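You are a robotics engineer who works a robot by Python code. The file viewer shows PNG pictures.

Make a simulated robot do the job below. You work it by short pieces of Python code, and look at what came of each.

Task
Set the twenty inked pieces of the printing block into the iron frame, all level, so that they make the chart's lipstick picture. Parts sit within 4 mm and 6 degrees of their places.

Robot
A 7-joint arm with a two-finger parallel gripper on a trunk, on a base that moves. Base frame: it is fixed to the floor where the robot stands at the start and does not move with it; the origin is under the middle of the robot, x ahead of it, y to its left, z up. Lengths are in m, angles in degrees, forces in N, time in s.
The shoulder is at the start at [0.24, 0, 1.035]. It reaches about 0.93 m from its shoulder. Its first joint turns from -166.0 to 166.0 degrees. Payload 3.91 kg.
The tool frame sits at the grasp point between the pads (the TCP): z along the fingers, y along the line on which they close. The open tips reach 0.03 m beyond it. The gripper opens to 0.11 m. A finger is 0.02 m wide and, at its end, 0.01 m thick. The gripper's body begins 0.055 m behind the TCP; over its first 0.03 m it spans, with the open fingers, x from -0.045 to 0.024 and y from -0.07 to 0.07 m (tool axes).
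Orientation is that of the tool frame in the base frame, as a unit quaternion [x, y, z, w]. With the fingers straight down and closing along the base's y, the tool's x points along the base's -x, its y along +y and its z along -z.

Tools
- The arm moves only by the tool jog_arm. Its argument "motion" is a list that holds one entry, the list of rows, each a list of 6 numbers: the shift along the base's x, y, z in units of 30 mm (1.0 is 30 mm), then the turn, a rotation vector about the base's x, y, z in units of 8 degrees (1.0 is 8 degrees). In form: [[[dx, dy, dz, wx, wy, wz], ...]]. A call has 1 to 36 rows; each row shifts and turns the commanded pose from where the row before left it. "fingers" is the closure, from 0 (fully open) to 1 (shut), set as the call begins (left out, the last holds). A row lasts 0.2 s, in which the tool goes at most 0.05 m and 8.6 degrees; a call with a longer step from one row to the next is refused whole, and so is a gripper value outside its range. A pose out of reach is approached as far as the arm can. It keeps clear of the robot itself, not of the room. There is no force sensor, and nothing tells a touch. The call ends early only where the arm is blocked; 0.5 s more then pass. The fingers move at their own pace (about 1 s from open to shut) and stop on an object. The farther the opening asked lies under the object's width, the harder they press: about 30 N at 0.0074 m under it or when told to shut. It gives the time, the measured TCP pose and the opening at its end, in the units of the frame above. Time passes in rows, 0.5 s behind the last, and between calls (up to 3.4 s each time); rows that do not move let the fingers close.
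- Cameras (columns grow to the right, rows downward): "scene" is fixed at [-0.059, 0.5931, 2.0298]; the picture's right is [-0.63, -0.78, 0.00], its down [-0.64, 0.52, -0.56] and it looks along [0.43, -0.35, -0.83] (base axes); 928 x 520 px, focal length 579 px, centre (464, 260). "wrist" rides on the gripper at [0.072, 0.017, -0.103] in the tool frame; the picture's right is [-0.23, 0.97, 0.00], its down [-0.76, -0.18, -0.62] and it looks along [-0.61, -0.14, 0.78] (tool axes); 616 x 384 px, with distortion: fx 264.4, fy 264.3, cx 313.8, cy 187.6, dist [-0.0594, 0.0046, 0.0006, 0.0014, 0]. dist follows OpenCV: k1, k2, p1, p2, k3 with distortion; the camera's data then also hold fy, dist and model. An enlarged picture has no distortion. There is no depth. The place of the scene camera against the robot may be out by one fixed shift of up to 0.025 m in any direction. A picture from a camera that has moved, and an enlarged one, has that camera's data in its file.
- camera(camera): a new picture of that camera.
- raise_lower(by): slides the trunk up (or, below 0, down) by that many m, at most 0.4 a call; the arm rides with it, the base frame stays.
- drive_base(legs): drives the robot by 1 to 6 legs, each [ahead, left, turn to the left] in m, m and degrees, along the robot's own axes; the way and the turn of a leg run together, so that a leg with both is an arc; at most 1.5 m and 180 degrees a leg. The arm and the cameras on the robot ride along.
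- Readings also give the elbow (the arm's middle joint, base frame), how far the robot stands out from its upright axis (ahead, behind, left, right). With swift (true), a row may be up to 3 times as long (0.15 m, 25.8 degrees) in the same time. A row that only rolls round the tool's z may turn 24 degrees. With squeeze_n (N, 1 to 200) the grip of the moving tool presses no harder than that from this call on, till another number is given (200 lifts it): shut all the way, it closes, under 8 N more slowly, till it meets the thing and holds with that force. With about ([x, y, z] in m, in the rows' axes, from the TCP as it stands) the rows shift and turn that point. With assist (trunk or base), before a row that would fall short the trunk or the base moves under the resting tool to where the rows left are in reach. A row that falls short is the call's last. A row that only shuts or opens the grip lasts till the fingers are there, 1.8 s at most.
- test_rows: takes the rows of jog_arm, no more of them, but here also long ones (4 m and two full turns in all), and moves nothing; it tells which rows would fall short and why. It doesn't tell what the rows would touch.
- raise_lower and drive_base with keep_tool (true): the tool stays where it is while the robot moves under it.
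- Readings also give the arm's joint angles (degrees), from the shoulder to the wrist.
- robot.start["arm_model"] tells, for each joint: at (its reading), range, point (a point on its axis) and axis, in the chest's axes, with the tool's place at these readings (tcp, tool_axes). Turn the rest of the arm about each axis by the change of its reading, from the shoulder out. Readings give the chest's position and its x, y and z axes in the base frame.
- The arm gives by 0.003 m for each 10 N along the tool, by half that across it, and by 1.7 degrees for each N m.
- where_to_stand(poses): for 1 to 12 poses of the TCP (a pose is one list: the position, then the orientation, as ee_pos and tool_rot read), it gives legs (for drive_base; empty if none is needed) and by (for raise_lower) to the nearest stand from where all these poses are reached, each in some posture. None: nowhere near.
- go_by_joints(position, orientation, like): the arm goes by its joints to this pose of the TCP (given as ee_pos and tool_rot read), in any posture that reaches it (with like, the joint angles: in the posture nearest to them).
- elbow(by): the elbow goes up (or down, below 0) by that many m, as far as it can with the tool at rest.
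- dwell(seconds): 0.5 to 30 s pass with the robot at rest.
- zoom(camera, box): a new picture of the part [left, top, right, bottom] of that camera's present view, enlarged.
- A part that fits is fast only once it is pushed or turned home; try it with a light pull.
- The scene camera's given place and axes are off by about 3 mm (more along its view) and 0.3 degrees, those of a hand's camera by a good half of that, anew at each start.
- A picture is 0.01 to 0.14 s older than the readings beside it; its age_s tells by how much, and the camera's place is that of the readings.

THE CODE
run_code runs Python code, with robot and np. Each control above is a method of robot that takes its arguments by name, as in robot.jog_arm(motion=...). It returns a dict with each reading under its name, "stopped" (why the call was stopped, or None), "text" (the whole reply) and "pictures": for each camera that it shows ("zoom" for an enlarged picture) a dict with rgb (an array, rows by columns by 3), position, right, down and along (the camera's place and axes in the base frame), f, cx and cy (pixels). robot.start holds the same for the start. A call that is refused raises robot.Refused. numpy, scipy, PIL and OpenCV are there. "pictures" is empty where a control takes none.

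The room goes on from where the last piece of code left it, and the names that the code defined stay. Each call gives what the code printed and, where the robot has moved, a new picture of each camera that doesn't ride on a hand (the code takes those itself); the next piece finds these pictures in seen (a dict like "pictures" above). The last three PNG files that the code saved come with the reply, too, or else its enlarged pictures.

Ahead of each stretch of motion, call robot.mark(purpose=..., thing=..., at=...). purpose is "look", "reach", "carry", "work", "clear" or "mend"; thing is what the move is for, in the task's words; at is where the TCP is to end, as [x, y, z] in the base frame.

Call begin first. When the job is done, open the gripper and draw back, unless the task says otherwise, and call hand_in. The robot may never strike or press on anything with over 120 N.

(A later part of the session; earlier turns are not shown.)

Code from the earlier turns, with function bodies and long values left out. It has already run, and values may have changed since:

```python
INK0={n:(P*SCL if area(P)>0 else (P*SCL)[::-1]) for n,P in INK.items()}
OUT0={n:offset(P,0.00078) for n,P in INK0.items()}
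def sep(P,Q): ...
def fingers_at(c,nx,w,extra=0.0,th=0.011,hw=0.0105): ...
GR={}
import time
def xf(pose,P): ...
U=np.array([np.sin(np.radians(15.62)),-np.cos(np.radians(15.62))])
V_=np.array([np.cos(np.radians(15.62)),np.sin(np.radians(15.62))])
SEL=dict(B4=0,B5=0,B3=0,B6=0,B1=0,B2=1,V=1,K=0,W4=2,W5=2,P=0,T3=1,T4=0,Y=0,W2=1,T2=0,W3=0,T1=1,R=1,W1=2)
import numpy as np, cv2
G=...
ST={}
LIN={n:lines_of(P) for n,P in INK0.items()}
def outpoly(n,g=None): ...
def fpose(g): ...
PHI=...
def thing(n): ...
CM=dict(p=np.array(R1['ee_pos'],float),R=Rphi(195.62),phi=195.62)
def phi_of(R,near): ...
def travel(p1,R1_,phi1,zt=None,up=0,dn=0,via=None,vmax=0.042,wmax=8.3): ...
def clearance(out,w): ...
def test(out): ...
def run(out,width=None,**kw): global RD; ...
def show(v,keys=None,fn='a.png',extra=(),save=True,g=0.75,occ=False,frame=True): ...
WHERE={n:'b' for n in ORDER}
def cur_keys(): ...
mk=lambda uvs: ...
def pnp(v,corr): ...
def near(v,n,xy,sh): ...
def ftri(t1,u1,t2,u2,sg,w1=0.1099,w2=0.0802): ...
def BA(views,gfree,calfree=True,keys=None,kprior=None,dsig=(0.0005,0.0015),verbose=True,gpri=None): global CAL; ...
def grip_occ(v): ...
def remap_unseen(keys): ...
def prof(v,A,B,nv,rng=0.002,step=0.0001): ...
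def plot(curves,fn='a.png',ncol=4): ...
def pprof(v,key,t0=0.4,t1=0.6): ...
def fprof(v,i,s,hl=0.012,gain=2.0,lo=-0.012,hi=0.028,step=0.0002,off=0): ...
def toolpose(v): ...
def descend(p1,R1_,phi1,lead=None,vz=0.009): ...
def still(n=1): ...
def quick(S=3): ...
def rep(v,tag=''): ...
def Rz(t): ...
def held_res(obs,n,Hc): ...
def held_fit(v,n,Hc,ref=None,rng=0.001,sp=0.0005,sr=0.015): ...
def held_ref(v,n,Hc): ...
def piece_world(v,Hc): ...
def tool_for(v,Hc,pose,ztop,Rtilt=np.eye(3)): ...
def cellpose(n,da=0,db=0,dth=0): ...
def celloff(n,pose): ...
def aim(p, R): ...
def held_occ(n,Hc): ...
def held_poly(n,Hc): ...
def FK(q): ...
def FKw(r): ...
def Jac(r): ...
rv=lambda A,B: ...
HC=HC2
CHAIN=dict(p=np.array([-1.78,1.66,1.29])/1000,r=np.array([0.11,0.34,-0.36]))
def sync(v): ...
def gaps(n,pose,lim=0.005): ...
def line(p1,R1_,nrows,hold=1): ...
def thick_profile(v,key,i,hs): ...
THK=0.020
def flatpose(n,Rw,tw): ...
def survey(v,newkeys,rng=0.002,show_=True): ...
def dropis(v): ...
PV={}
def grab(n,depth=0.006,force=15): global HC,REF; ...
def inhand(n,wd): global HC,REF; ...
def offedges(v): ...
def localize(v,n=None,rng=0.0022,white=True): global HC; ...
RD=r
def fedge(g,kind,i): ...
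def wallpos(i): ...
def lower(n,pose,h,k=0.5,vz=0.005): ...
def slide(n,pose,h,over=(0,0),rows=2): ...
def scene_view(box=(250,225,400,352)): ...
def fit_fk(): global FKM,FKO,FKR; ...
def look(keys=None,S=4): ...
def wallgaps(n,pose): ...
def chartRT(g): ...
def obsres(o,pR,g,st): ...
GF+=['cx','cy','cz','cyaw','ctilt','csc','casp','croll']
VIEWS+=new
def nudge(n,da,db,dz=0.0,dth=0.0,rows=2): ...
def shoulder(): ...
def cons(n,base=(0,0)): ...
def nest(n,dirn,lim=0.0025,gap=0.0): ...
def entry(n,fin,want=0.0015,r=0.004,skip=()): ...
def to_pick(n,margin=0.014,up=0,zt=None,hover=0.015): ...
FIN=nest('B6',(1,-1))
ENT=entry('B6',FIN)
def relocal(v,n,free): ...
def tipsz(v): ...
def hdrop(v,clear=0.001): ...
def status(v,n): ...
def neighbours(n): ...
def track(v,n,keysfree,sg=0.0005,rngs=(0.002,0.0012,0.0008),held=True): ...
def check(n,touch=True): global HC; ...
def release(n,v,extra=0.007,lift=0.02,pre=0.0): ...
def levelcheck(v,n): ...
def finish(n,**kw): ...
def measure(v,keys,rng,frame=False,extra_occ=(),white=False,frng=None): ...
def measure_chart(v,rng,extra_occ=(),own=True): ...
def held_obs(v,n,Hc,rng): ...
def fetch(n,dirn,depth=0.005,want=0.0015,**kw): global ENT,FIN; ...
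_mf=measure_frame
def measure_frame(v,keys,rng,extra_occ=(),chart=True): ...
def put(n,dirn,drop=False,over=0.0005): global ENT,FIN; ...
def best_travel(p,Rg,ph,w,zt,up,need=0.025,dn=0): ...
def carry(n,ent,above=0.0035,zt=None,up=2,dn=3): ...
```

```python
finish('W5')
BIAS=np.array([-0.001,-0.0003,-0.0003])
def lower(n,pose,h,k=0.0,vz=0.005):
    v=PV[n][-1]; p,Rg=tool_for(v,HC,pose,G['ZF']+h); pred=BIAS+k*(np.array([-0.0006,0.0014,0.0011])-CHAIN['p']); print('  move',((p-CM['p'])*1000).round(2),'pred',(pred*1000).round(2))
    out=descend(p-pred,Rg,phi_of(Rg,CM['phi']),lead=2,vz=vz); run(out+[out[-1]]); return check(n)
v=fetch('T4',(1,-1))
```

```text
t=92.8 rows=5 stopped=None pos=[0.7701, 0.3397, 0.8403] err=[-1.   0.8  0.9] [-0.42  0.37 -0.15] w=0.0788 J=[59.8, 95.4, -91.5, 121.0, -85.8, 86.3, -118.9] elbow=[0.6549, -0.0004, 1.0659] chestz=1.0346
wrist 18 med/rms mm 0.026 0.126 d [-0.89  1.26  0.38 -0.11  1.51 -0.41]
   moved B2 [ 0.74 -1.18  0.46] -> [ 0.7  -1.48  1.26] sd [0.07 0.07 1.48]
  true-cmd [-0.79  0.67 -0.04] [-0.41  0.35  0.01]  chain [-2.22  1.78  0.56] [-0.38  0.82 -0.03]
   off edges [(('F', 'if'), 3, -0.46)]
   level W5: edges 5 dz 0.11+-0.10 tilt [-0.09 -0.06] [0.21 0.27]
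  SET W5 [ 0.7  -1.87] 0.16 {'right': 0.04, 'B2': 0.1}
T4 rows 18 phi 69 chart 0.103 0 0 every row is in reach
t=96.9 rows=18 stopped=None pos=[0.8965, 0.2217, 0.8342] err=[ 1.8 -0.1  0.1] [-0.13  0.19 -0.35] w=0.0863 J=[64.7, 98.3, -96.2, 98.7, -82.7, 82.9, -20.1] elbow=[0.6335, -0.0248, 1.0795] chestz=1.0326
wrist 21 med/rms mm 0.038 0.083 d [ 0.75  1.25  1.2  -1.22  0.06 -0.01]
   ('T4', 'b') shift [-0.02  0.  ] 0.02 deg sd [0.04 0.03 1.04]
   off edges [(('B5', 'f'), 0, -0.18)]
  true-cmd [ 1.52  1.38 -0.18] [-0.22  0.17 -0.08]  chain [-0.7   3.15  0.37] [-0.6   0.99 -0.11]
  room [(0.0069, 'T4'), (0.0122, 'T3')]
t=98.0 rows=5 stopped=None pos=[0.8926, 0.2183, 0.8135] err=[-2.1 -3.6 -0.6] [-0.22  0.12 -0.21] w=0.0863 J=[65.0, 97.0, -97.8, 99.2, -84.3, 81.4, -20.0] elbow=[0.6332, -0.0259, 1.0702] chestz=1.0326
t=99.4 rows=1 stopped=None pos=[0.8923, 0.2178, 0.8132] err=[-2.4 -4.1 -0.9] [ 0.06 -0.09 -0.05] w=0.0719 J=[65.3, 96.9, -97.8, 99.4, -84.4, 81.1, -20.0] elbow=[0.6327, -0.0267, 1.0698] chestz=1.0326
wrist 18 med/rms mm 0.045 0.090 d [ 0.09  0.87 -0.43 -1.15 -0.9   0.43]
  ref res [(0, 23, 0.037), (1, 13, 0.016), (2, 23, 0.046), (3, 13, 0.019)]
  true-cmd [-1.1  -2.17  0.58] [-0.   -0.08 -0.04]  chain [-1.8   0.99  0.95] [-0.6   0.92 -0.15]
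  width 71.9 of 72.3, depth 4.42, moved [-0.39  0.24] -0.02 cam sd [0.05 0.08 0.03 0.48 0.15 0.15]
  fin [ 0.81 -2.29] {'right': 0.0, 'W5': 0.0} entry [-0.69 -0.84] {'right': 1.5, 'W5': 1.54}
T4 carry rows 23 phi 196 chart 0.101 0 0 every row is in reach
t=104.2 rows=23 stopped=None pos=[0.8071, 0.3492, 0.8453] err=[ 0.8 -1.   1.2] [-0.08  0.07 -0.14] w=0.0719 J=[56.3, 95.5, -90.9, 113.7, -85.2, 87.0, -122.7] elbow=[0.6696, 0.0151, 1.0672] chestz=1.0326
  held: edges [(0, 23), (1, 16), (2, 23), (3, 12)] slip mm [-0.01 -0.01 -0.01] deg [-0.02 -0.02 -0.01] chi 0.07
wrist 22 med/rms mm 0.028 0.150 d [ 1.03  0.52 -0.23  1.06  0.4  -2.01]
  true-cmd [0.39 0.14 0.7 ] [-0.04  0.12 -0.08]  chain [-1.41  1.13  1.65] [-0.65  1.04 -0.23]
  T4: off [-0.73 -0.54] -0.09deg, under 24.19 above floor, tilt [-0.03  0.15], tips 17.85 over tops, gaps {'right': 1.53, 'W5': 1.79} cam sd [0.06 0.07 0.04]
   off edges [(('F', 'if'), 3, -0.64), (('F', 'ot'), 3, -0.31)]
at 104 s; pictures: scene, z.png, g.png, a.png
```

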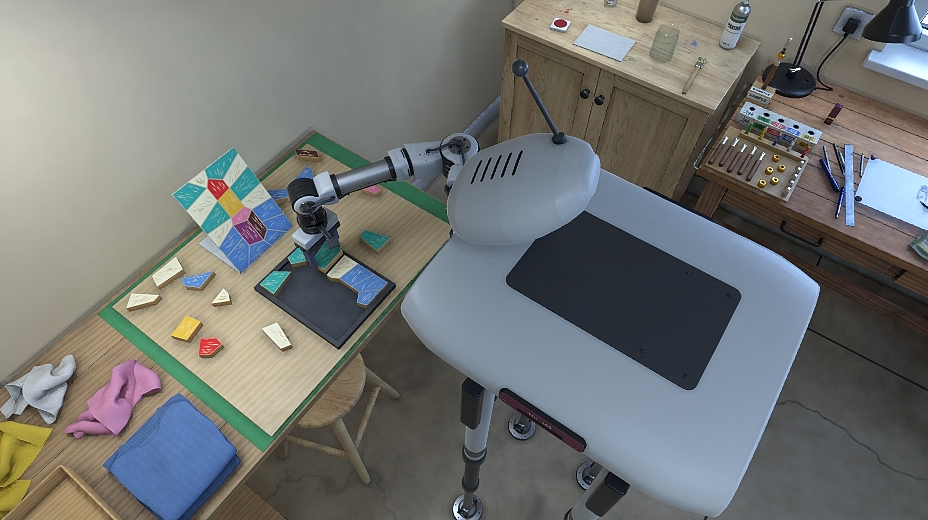

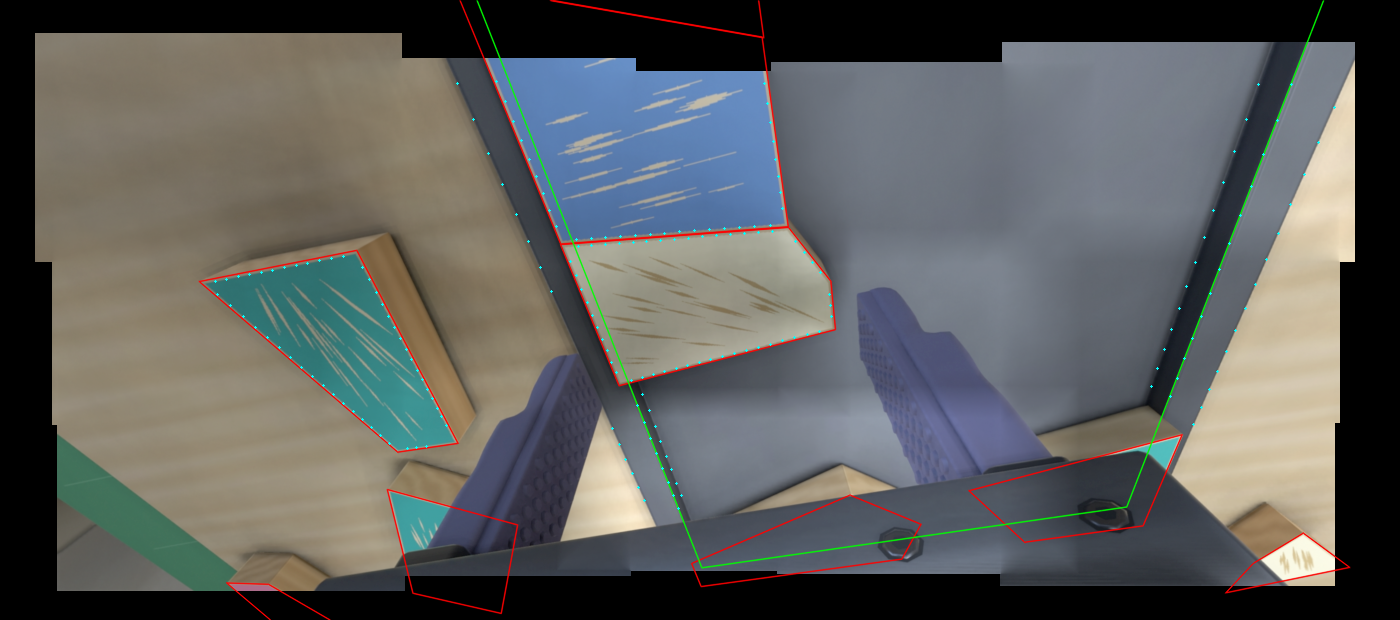

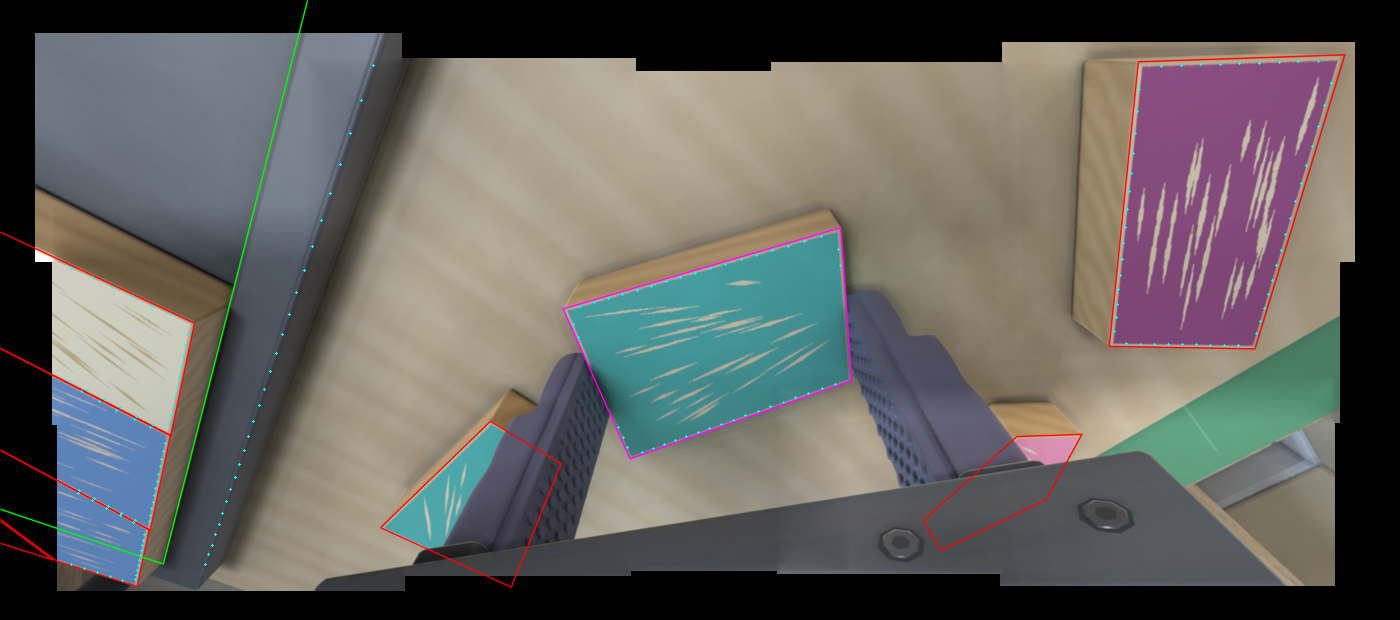

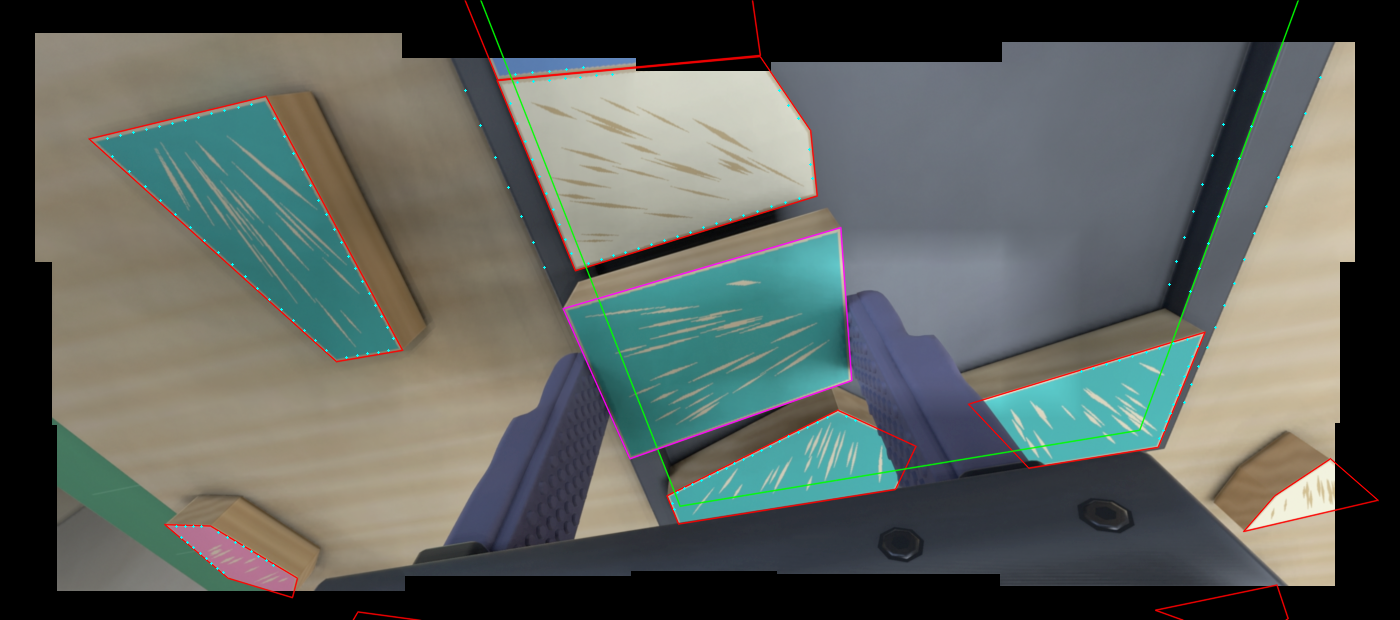

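```python
def put(n,dirn,drop=False,over=(0.0005,0.0005),want=0.0013):
    global FIN,ENT
    v=PV[n][-1]; FIN=nest(n,dirn); ENT=entry(n,FIN,want)
    H=hdrop(v,0.0014) if drop else 0.0016
    lower(n,cellpose(n,*ENT),H); FIN=nest(n,dirn)
    return slide(n,cellpose(n,*FIN),H-0.0002 if drop else 0.0008,over=np.sign(dirn)*np.array(over))
v=put('T4',(1,-1),over=(0.0006,0.0001))
```

```text
move [ -0.54  -0.42 -22.59] pred [-1.  -0.3 -0.3]
t=105.7 rows=7 stopped=None pos=[0.8066, 0.3507, 0.8216] err=[-0.5  0.5 -0.9] [-0.1   0.09 -0.16] w=0.0719 J=[56.1, 92.5, -93.1, 113.6, -88.8, 86.2, -122.4] elbow=[0.6724, 0.0171, 1.0519] chestz=1.0367
  held: edges [(0, 23), (1, 16), (2, 23), (3, 11)] slip mm [-0. -0. -0.] deg [ 0. -0.  0.] chi 0.06
wrist 21 med/rms mm 0.028 0.185 d [-0.26  0.75  0.71  0.11  0.35  1.13]
  true-cmd [-0.21  0.6  -0.52] [-0.07  0.17 -0.13]  chain [-1.62  1.73  1.13] [-0.71  1.21 -0.36]
  T4: off [-1.13 -0.19] -0.12deg, under 1.39 above floor, tilt [-0.02  0.18], tips -4.96 over tops, gaps {'right': 1.92, 'W5': 2.13} cam sd [0.05 0.07 0.04]
   off edges [(('F', 'if'), 3, -0.76), (('F', 'ot'), 3, -0.34)]
  move [-1.56 -3.09 -0.58] [ 0.07 -0.17  0.12]
t=106.4 rows=3 stopped=None pos=[0.8066, 0.3476, 0.8218] err=[ 1.3 -0.1  0.4] [ 0.53 -0.29  0.32] w=0.0719 J=[56.9, 92.3, -93.0, 114.3, -89.0, 85.7, -123.1] elbow=[0.6678, 0.0131, 1.0485] chestz=1.0367
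  held: edges [(0, 23), (1, 16), (2, 23), (3, 10)] slip mm [-0.01 -0.    0.  ] deg [-0.  0.  0.] chi 0.06
wrist 20 med/rms mm 0.027 0.196 d [ 0.92  0.09  0.23 -0.11  0.42 -0.92]
  true-cmd [0.59 0.65 0.66] [ 0.43 -0.15  0.44]  chain [-1.03  2.38  1.79] [-0.29  1.05  0.08]
  T4: off [ 0.66 -1.43] 0.44deg, under 1.44 above floor, tilt [ 0.37 -0.26], tips -5.17 over tops, gaps {'right': -0.02, 'W5': 0.68} cam sd [0.05 0.08 0.04]
   off edges [(('F', 'if'), 3, -0.77), (('F', 'ot'), 3, -0.32)]
at 106 s; pictures: scene, a.png
```

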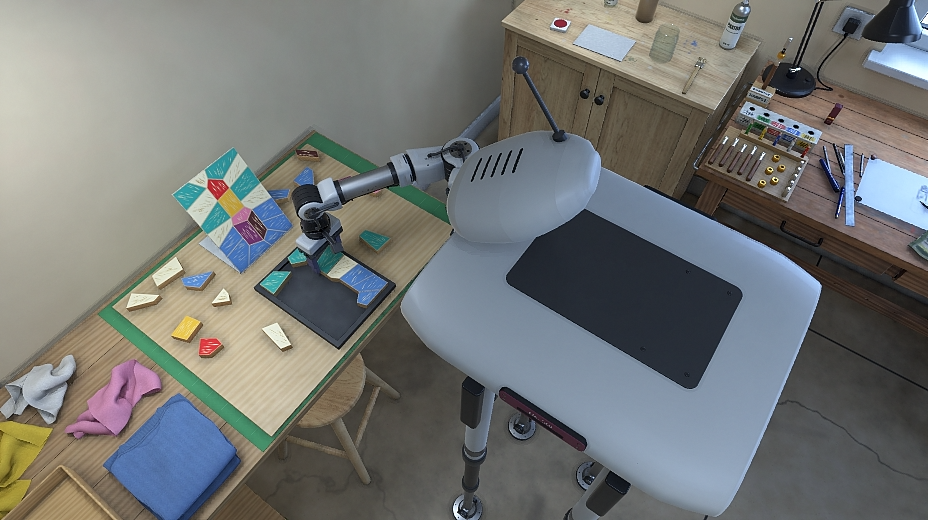

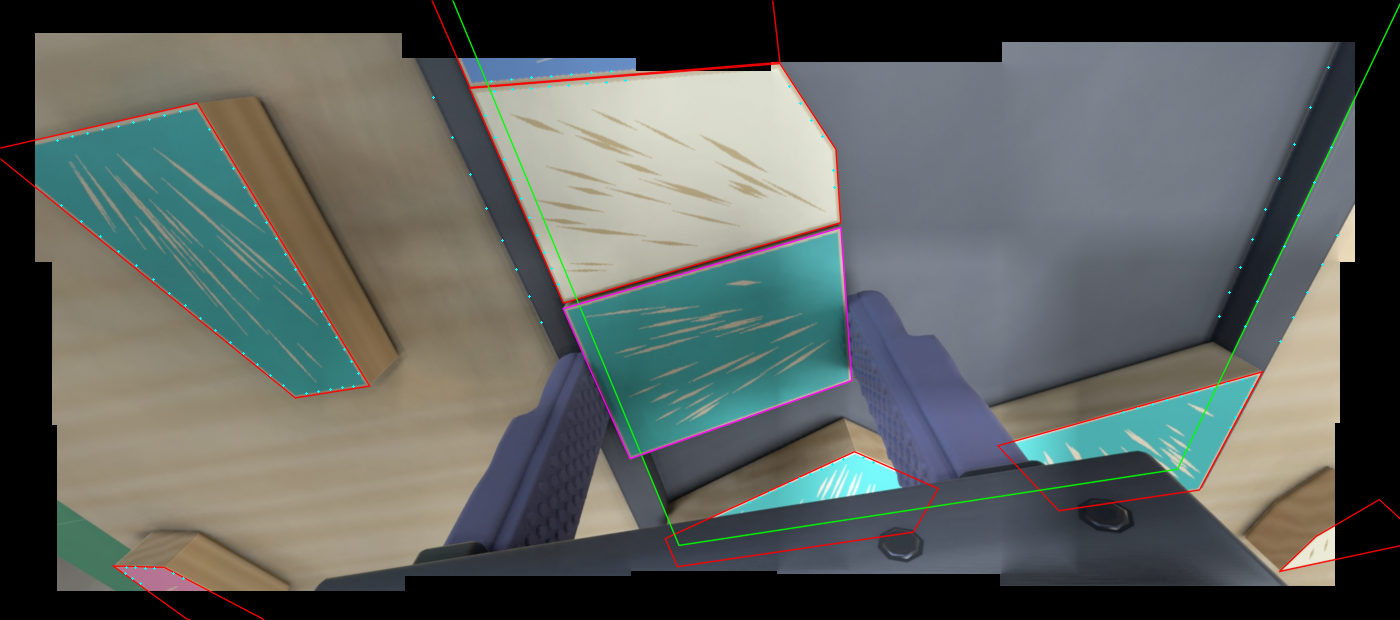

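```python
v=nudge('T4',0.0,-0.0009,-0.0007,-0.25)
finish('T4')
```

```text
t=107.2 rows=3 stopped=None pos=[0.8051, 0.3472, 0.8206] err=[ 0.  -0.9 -0.8] [-0.03 -0.04 -0.23] w=0.0719 J=[56.9, 92.3, -93.1, 114.5, -89.2, 85.7, -122.5] elbow=[0.6646, 0.011, 1.0503] chestz=1.0367
  held: edges [(0, 23), (1, 16), (2, 23), (3, 11)] slip mm [-0.02  0.    0.  ] deg [-0.    0.01  0.  ] chi 0.07
wrist 19 med/rms mm 0.026 0.208 d [ 0.85  0.11 -0.85 -1.32 -0.02 -1.81]
  true-cmd [-0.02 -0.15 -0.45] [-0.1  -0.03 -0.17]  chain [-1.05  2.23  1.34] [-0.39  1.02 -0.09]
  T4: off [ 0.85 -2.4 ] 0.02deg, under 0.29 above floor, tilt [ 0.27 -0.26], tips -6.25 over tops, gaps {'right': -0.05, 'W5': 0.04} cam sd [0.06 0.07 0.04]
   off edges [(('P', 'b'), 0, 0.44), (('F', 'if'), 3, -0.8), (('F', 'ot'), 3, -0.35)]
t=108.7 rows=5 stopped=None pos=[0.8051, 0.3463, 0.8404] err=[ 0.1 -1.6 -0.5] [-0.1  -0.38 -0.17] w=0.0783 J=[57.1, 93.9, -91.2, 114.9, -87.4, 86.9, -122.3] elbow=[0.6639, 0.0124, 1.0605] chestz=1.0367
wrist 26 med/rms mm 0.021 0.141 d [-1.71  0.73 -0.19  1.93  1.08 -1.15]
  true-cmd [-0.58 -0.99 -0.78] [-0.25 -0.37 -0.02]  chain [-1.63  1.24  0.56] [-0.64  0.65 -0.11]
   off edges [(('F', 'if'), 3, -0.64), (('F', 'ot'), 3, -0.34)]
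   level T4: edges 4 dz -0.06+-0.11 tilt [-0.02 -0.13] [0.15 0.23]
  SET T4 [ 0.81 -2.39] -0.0 {'right': 0.01, 'W5': -0.04}
at 109 s; pictures: scene, a.png, z.png
```

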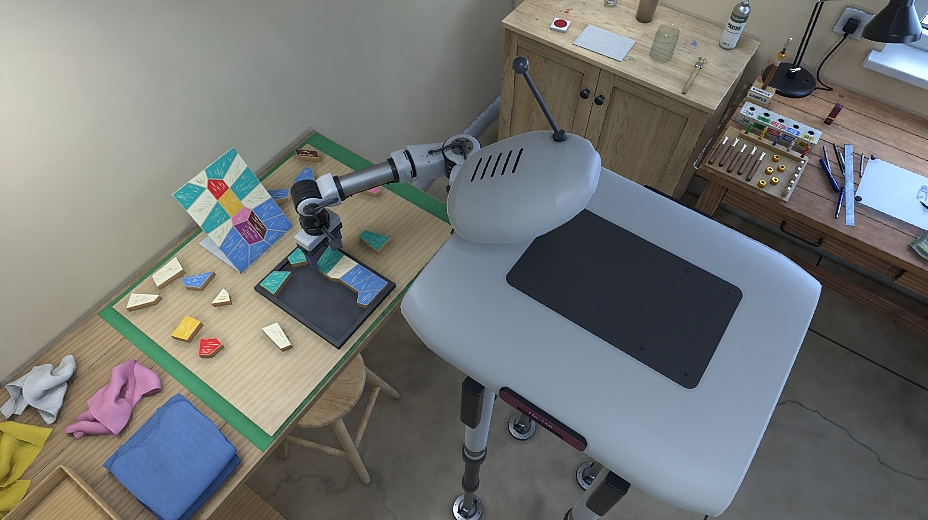

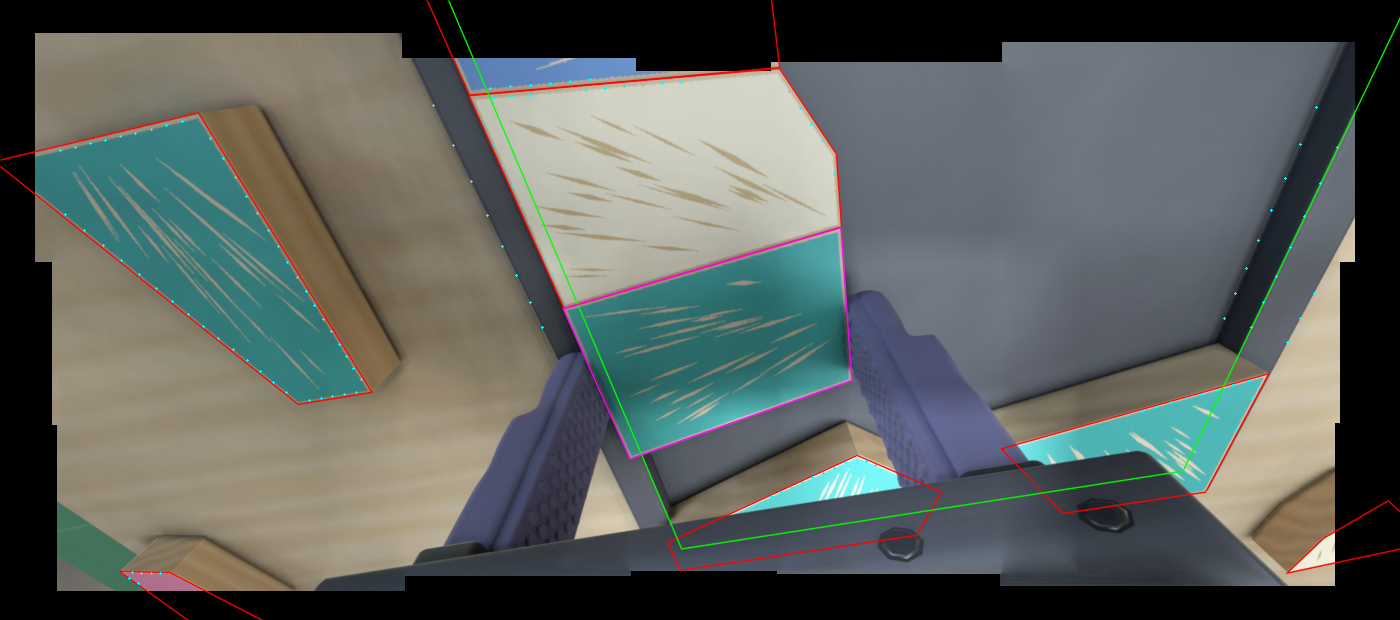

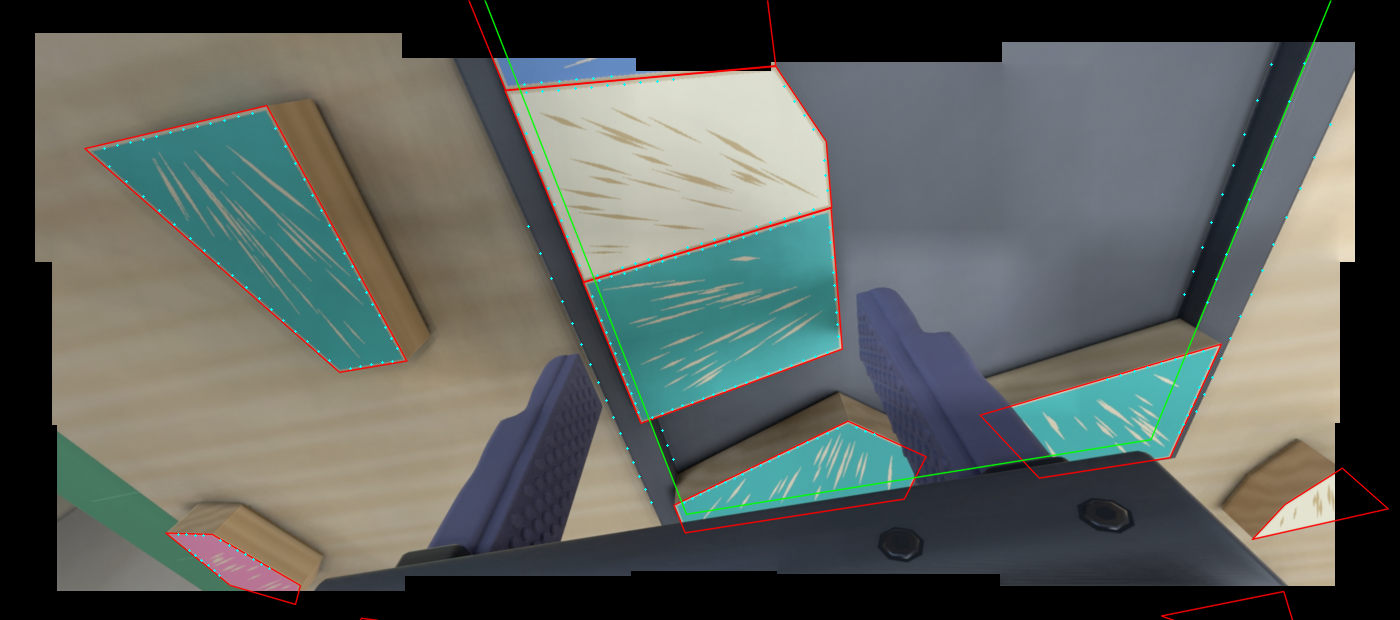

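```python
def archive(v,tag):
    """a copy of the view whose frame pieces have poses of their own"""
    a=dict(v); a['obs']=[]; a['tiles']=[{k_:x for k_,x in v['tiles'][0].items() if k_ not in('rgb','flt')}]
    for o in v['obs']:
        o=dict(o); k_=o['key']
        if k_[0]!='F' and k_[1]=='f':
            nn_=k_[0]+'_'+tag; INK0[nn_]=INK0[k_[0]]; LIN[nn_]=LIN[k_[0]]; ST.setdefault((nn_,'f'),ST[k_].copy()); o['key']=(nn_,'f')
        if k_[0]=='P' and o['mpp']>0.00025: continue
        a['obs'].append(o)
    return a
for n_,i_ in (('B2',-1),('W5',-1),('T4',-1),('T4',0),('B6',-1),('T2',-1),('W5',0),('B2',0),('T4',2)):
    VIEWS.append(archive(PV[n_][i_],f'{n_}{i_}'))
for vv in VIEWS:
    for o in vv['obs']:
        if o['key']==('F','if') and o['sig']<0.0003: o['sig']*=2.5
f0=fpose(G); cur={k_:celloff(k_[0],ST[k_]) for k_ in cur_keys() if k_[1]=='f'}
t0=time.time(); BA(VIEWS,GF,dsig=(0.0007,0.002),verbose=9); print(time.time()-t0); fit_fk(); remap_unseen(['W1','W2','W4'])
for k_,c_ in cur.items(): ST[k_]=cellpose(k_[0],*c_)
v=PV['T4'][-1]; track(v,'T4',[('T4','f'),('W5','f'),('T2','f'),('T1','f')],held=False); offedges(v); CM['p'],CM['R']=toolpose(v)
for k_ in cur: print(k_[0],(celloff(k_[0],ST[k_])*1000).round(2),gaps(k_[0],ST[k_]))
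P=OUT0['W3']; g=GR['W3'][0]; inner=P[P[:,0]<P[:,0].min()+0.001]; print(inner,g)
g['c']=np.array([g['c'][0],inner[:,1].mean()+0.001])
def finger_room(n,pose,extra=0.004):
    g=GR[n][SEL[n]]; F=[xf(pose,f) for f in fingers_at(g['c']*G['sc'],g['n'],g['w']*G['sc'],extra,th=0.012,hw=0.0102)]
    return sorted((round(float(min(sep(f,xf(ST[(m,'f')],outpoly(m))) for f in F))*1000,1),m) for m in WHERE if WHERE[m]=='f' and m!=n)[:3]
print(finger_room('W3',cellpose('W3',0.0008,-0.0008)),gaps('W3',cellpose('W3',0.0008,-0.0008)))
```

```text
scene [ -1.34   1.65 -16.69  -0.65  -0.22  -0.23] wrist [-1.32 -1.09  6.07  0.19  0.01 -2.7 ] sd [0.14 0.45 0.55 0.34 0.55 0.63]
{'ZB': '789.11+-0.71', 'ZF': '795.13+-0.71', 'sc': '1026.18+-0.73', 'ink': '0.04+-0.01', 'beta': '-203.38+-17.96', 'fx': '750.24+-0.12', 'fy': '394.18+-0.12', 'ft': '-1297.44+-0.73', 'ai': '95.66+-0.07', 'bi': '130.73+-0.09', 'wall': '12.98+-0.02', 'zw': '783.87+-0.71', 'zf': '776.11+-0.72', 'o_is': '1.37+-0.10', 'bf': '-50.80+-54.75', 'wink': '-0.01+-0.01', 'o_if': '-0.97+-0.07', 'cx': '1012.62+-0.21', 'cy': '467.63+-0.21', 'cz': '887.77+-0.71', 'cyaw': '273.10+-0.97', 'ctilt': '1048.44+-0.82', 'csc': '1028.81+-0.73', 'casp': '999.99+-0.38', 'croll': '-0.14+-0.48'}
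wrist 18 med/rms mm 0.014 0.099 d [-0.37  0.33  0.66  0.37  0.13  0.34]
wrist 18 med/rms mm 0.014 0.095 d [-0.55  1.39  0.6  -0.49  1.36 -0.24]
wrist 23 med/rms mm 0.012 0.083 d [-1.48  0.84  0.06  1.85  0.54 -0.41]
wrist 21 med/rms mm 0.026 0.051 d [ 1.09  0.77  1.41 -0.4   0.52 -0.83]
wrist 19 med/rms mm 0.023 0.047 d [-0.3   0.42  0.26  0.8   0.22 -0.61]
wrist 26 med/rms mm 0.015 0.034 d [-1.25 -0.12 -1.25  0.05  0.88 -0.04]
wrist 11 med/rms mm 0.022 0.038 d [ 0.11 -0.02  0.27 -0.34 -1.72 -1.93]
wrist 13 med/rms mm 0.007 0.021 d [ 1.43 -0.76  1.43  0.86 -0.32 -0.4 ]
wrist 19 med/rms mm 0.014 0.087 d [ 1.24  0.74  0.04  0.6   0.06 -0.98]
26.087612628936768
fk [-0.55 -0.76 -0.04] [0.32 0.73 0.1 ] [0.36 0.66 0.4 ]
wrist 27 med/rms mm 0.013 0.081 d [-1.42  0.86  0.07  1.88  0.67 -0.68]
   moved T2 [ 0.96  0.84 -1.93] -> [ 0.69  0.75 -2.27] sd [0.05 0.07 1.87]
   moved T1 [-0.56  0.85  1.16] -> [-0.75  0.78  1.83] sd [0.08 0.07 2.8 ]
   off edges [(('F', 'if'), 3, -0.38)]
T1 [-0.75  0.78  1.83] {'far': 0.24, 'left': 0.11}
B5 [ 0.1  -1.   -0.19] {'near': 0.02, 'B6': 0.82}
T2 [ 0.69  0.75 -2.27] {'right': 0.18, 'far': 0.26}
B6 [ 0.43 -0.93  1.35] {'near': 0.12, 'right': 0.43, 'B5': 0.82, 'B2': -0.02}
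B2 [ 0.7  -1.48  1.26] {'right': 0.12, 'B6': -0.02, 'W5': 0.05}
W5 [ 0.7  -1.99  2.79] {'right': 0.08, 'B2': 0.05, 'T4': 0.02}
T4 [ 0.75 -2.46  0.09] {'right': 0.1, 'W5': 0.02}
[[0.02159794 0.05669294]
 [0.02159562 0.0816105 ]] {'c': array([0.0569508 , 0.07591847]), 'n': array([1.00000000e+00, 8.87019089e-06]), 'w': np.float64(0.07071025841744974), 'kind': 'par11', 'off': np.float64(-0.004042133787232213), 'blk': ['T2', 'R', 'T4']}
[(0.1, 'T4'), (3.6, 'T2'), (30.0, 'T1')] {'right': -0.03, 'T2': 1.95, 'T4': 2.1}
at 109 s; pictures: none, as the robot has not moved
```

```python
g['c']=np.array([0.0569508,0.07591847]); WM=0.0002
to_pick('W3'); grab('W3',depth=0.004)
FIN=np.array([nest('W3',(1,0))[0],-0.0008]); ENT=FIN+[-0.0008,0]; print(FIN,gaps('W3',cellpose('W3',*FIN)))
v=carry('W3',ENT)
```

```text
W3 rows 17 phi 76 chart 0.14 0 0 every row is in reach
t=112.4 rows=17 stopped=None pos=[0.6966, 0.5521, 0.8344] err=[ 0.5 -1.4  0.3] [ 0.35 -0.45 -0.3 ] w=0.0864 J=[25.8, 99.2, -95.9, 112.3, -84.1, 80.8, 24.9] elbow=[0.7299, 0.1937, 1.089] chestz=1.0367
wrist 10 med/rms mm 0.015 0.063 d [-0.3   0.15  0.4  -0.77  0.9   0.1 ]
   ('W3', 'b') shift [-0.11  0.19] 0.04 deg sd [0.09 0.08 1.18]
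  true-cmd [1.48 0.24 0.22] [ 0.41 -0.27 -0.11]  chain [-0.15  1.48  0.78] [-0.24  0.38 -0.22]
  room [(0.0069, 'W3'), (0.0896, 'W1')]
t=113.5 rows=5 stopped=None pos=[0.6966, 0.5538, 0.8155] err=[0.6 0.1 0.4] [-0.23  0.11 -0.18] w=0.0864 J=[25.2, 97.6, -97.2, 111.7, -85.4, 80.6, 24.8] elbow=[0.7333, 0.1971, 1.0724] chestz=1.0349
t=114.9 rows=1 stopped=None pos=[0.6966, 0.5538, 0.8155] err=[0.6 0.1 0.4] [-0.23  0.11 -0.18] w=0.0716 J=[25.2, 97.6, -97.3, 111.7, -85.4, 80.6, 24.8] elbow=[0.7333, 0.1971, 1.0724] chestz=1.035
wrist 6 med/rms mm 0.014 0.090 d [-0.11  0.96 -0.61  1.06 -0.38  1.38]
  ref res [(0, 23, -0.003), (1, 11, -0.003), (2, 24, -0.003), (3, 7, 0.151)]
  true-cmd [1.33 0.65 0.32] [-0.12  0.24 -0.08]  chain [1.18 2.13 1.1 ] [-0.36  0.63 -0.29]
  width 71.6 of 72.6, depth 3.68, moved [ 0.89 -0.34] 0.12 cam sd [0.22 0.19 0.16 0.92 0.76 0.83]
[ 0.00072465 -0.0008    ] {'right': -0.0, 'T2': 1.92, 'T4': 2.11}
W3 carry rows 15 phi 15 chart 0.101 0 0 every row is in reach
t=118.0 rows=15 stopped=None pos=[0.8402, 0.3571, 0.8443] err=[-1.1 -1.8 -0.6] [-0.38 -0.26  0.16] w=0.0716 J=[52.5, 102.2, -96.9, 107.1, -80.3, 80.1, 53.0] elbow=[0.677, 0.0372, 1.1061] chestz=1.0349
  held: edges [(0, 23), (1, 12), (2, 24), (3, 6)] slip mm [-0.   -0.   -0.02] deg [ 0. -0.  0.] chi 0.08
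wrist 21 med/rms mm 0.021 0.051 d [ 0.28 -0.48  0.03 -0.45 -1.08 -0.24]
  true-cmd [-0.89 -1.56 -0.57] [-0.23 -0.23  0.19]  chain [0.29 0.56 0.53] [-0.59  0.39 -0.1 ]
  W3: off [ 1.41 -1.94] 0.19deg, under 22.94 above floor, tilt [-0.29 -0.16], tips 17.35 over tops, gaps {'right': -0.72, 'T2': 3.1, 'T4': 0.75} cam sd [0.08 0.08 0.05]
   off edges [(('F', 'if'), 3, 0.26)]
at 118 s; pictures: scene, g.png, a.png
```

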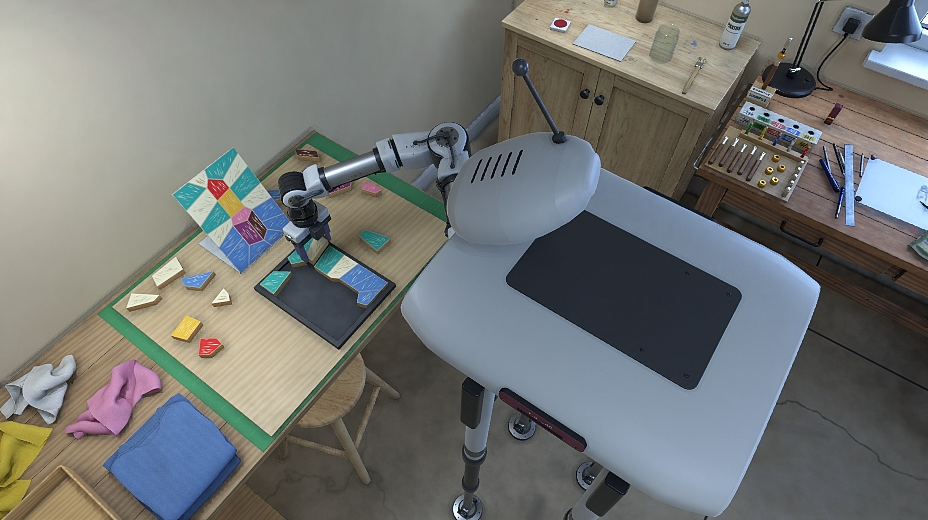

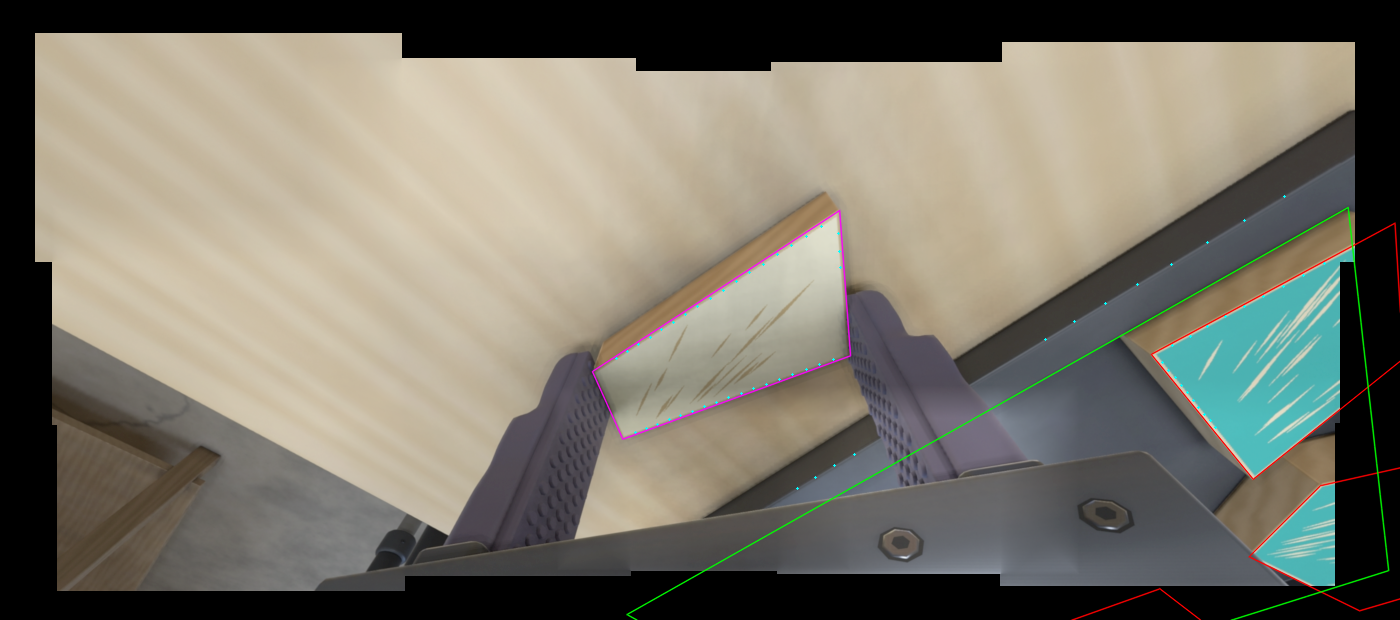

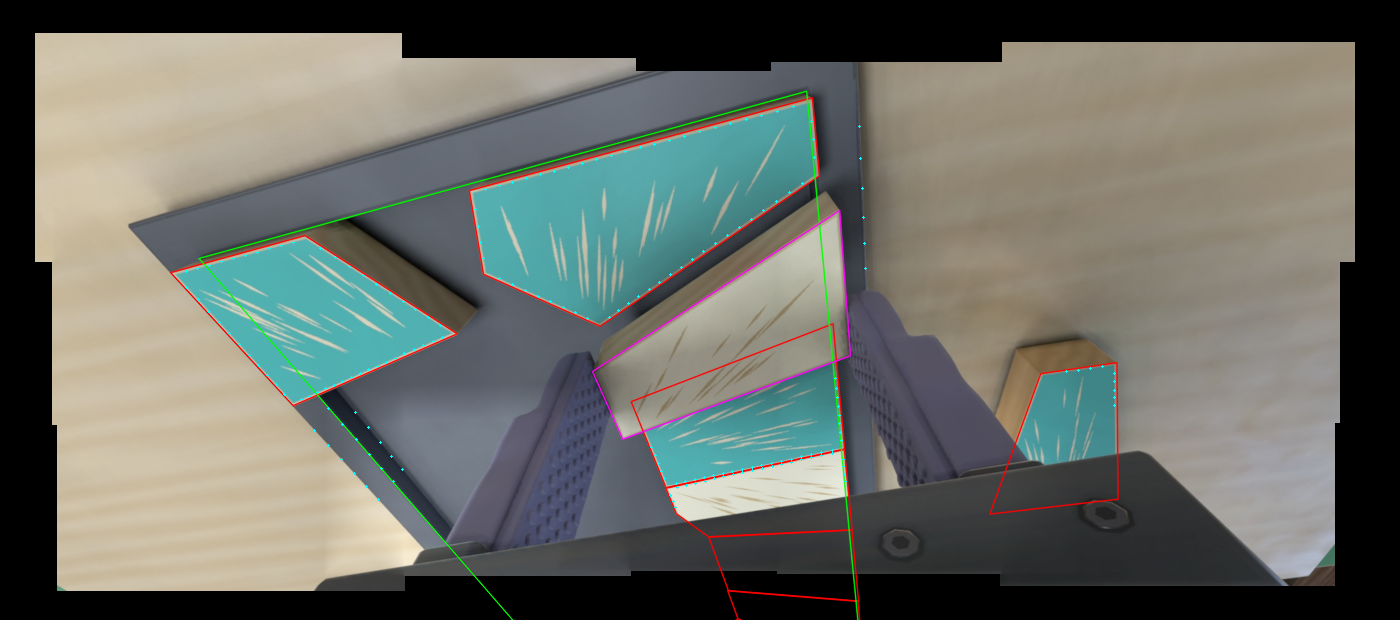

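```python
import inspect, time
H=hdrop(PV['W3'][-1],0.0014); print(H, ENT, gaps('W3',cellpose('W3',*ENT)))
v=lower('W3',cellpose('W3',*ENT),H)
```

```text
0.007088361745384056 [-7.53506919e-05 -8.00000000e-04] {'right': 0.8, 'T2': 1.65, 'T4': 2.29}
  move [  0.89   1.56 -15.83] pred [-1.  -0.3 -0.3]
t=119.3 rows=6 stopped=None pos=[0.8423, 0.3588, 0.8276] err=[-0.  -0.4 -1.3] [-0.09  0.13  0.16] w=0.0716 J=[51.9, 100.9, -98.3, 106.4, -81.4, 79.1, 52.9] elbow=[0.681, 0.0415, 1.0972] chestz=1.035
  held: edges [(0, 23), (1, 12), (2, 24), (3, 6)] slip mm [ 0.   -0.   -0.01] deg [-0.02  0.03 -0.01] chi 0.1
wrist 18 med/rms mm 0.020 0.060 d [ 0.73 -0.42 -0.47 -0.19  0.14 -0.57]
  true-cmd [-0.02  0.63 -0.11] [0.07 0.14 0.22]  chain [0.28 1.2  0.43] [-0.52  0.53  0.11]
  W3: off [-0.81  0.3 ] 0.21deg, under 7.26 above floor, tilt [0.13 0.13], tips 1.50 over tops, gaps {'right': 1.5, 'T2': 0.33, 'T4': 3.34} cam sd [0.07 0.09 0.05]
   off edges [(('F', 'if'), 3, 0.25)]
at 119 s; pictures: scene, a.png
```

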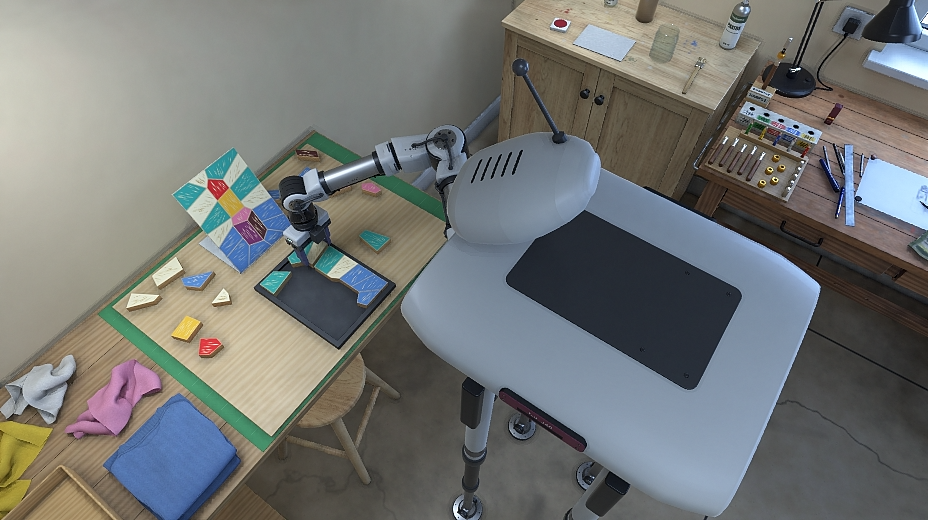

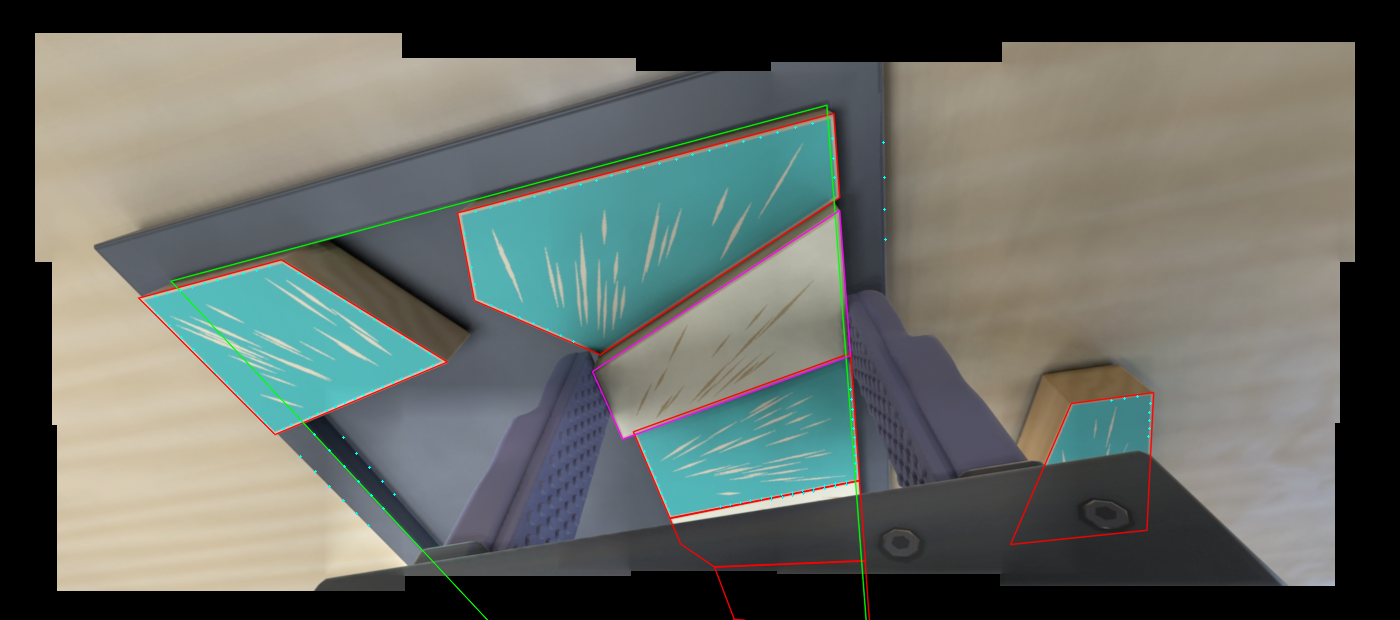

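```python
v=slide('W3',cellpose('W3',*FIN),H-0.0005,over=(0.0002,0))
```

```text
move [-0.72 -1.88 -0.68] [-0.09 -0.16 -0.21]
t=120.0 rows=3 stopped=None pos=[0.8418, 0.3586, 0.8287] err=[0.2 0.7 0.6] [-0.05  0.04 -0.41] w=0.0716 J=[51.9, 100.9, -98.3, 106.2, -81.4, 79.1, 53.2] elbow=[0.679, 0.04, 1.0984] chestz=1.035
  held: edges [(0, 23), (1, 11), (2, 24), (3, 6)] slip mm [-0.   -0.01 -0.02] deg [-0.03  0.01 -0.01] chi 0.1
wrist 18 med/rms mm 0.016 0.055 d [ 0.44 -0.37 -0.48 -0.89  0.23  1.13]
  true-cmd [1.51 1.28 0.48] [ 0.09  0.16 -0.29]  chain [1.79 2.47 0.9 ] [-0.43  0.7  -0.18]
  W3: off [0.01 0.86] -0.30deg, under 7.03 above floor, tilt [0.15 0.16], tips 1.29 over tops, gaps {'right': 0.57, 'T2': 0.09, 'T4': 3.8} cam sd [0.07 0.09 0.05]
   off edges [(('F', 'if'), 3, 0.24)]
at 120 s; pictures: scene, a.png
```

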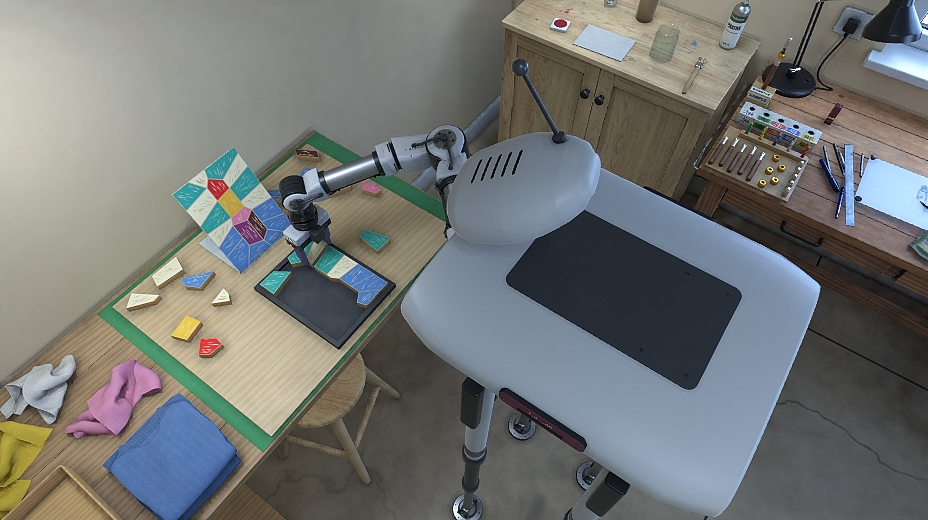

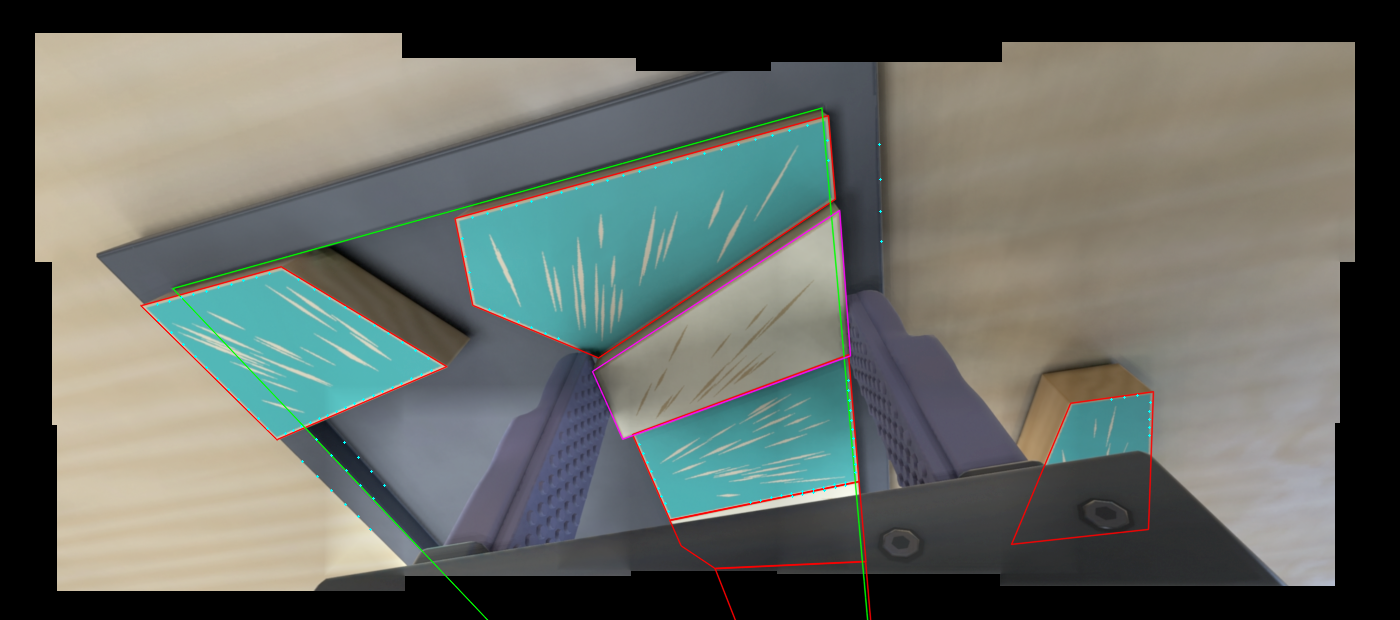

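```python
v=nudge('W3',0.0007,-0.0010,-0.0002,0.2)
```

```text
t=120.9 rows=3 stopped=None pos=[0.8398, 0.3564, 0.8284] err=[-2.5 -1.9  0.1] [ 0.1  -0.21 -0.1 ] w=0.0716 J=[52.3, 100.9, -98.3, 106.8, -81.4, 78.9, 53.2] elbow=[0.6789, 0.0406, 1.0971] chestz=1.0349
  held: edges [(0, 23), (1, 12), (2, 24), (3, 6)] slip mm [-0.01  0.01  0.01] deg [ 0.03 -0.02  0.02] chi 0.09
wrist 18 med/rms mm 0.019 0.060 d [ 0.61 -0.48 -0.18  0.88  0.39  0.17]
  true-cmd [-1.02 -0.32 -0.13] [ 0.12 -0.02 -0.07]  chain [0.77 2.15 0.77] [-0.3   0.68 -0.25]
  W3: off [ 0.63 -1.15] -0.15deg, under 6.71 above floor, tilt [0.24 0.08], tips 0.89 over tops, gaps {'right': 0.01, 'T2': 2.29, 'T4': 1.79} cam sd [0.07 0.09 0.05]
   off edges [(('F', 'if'), 3, 0.26)]
at 121 s; pictures: scene, a.png
```

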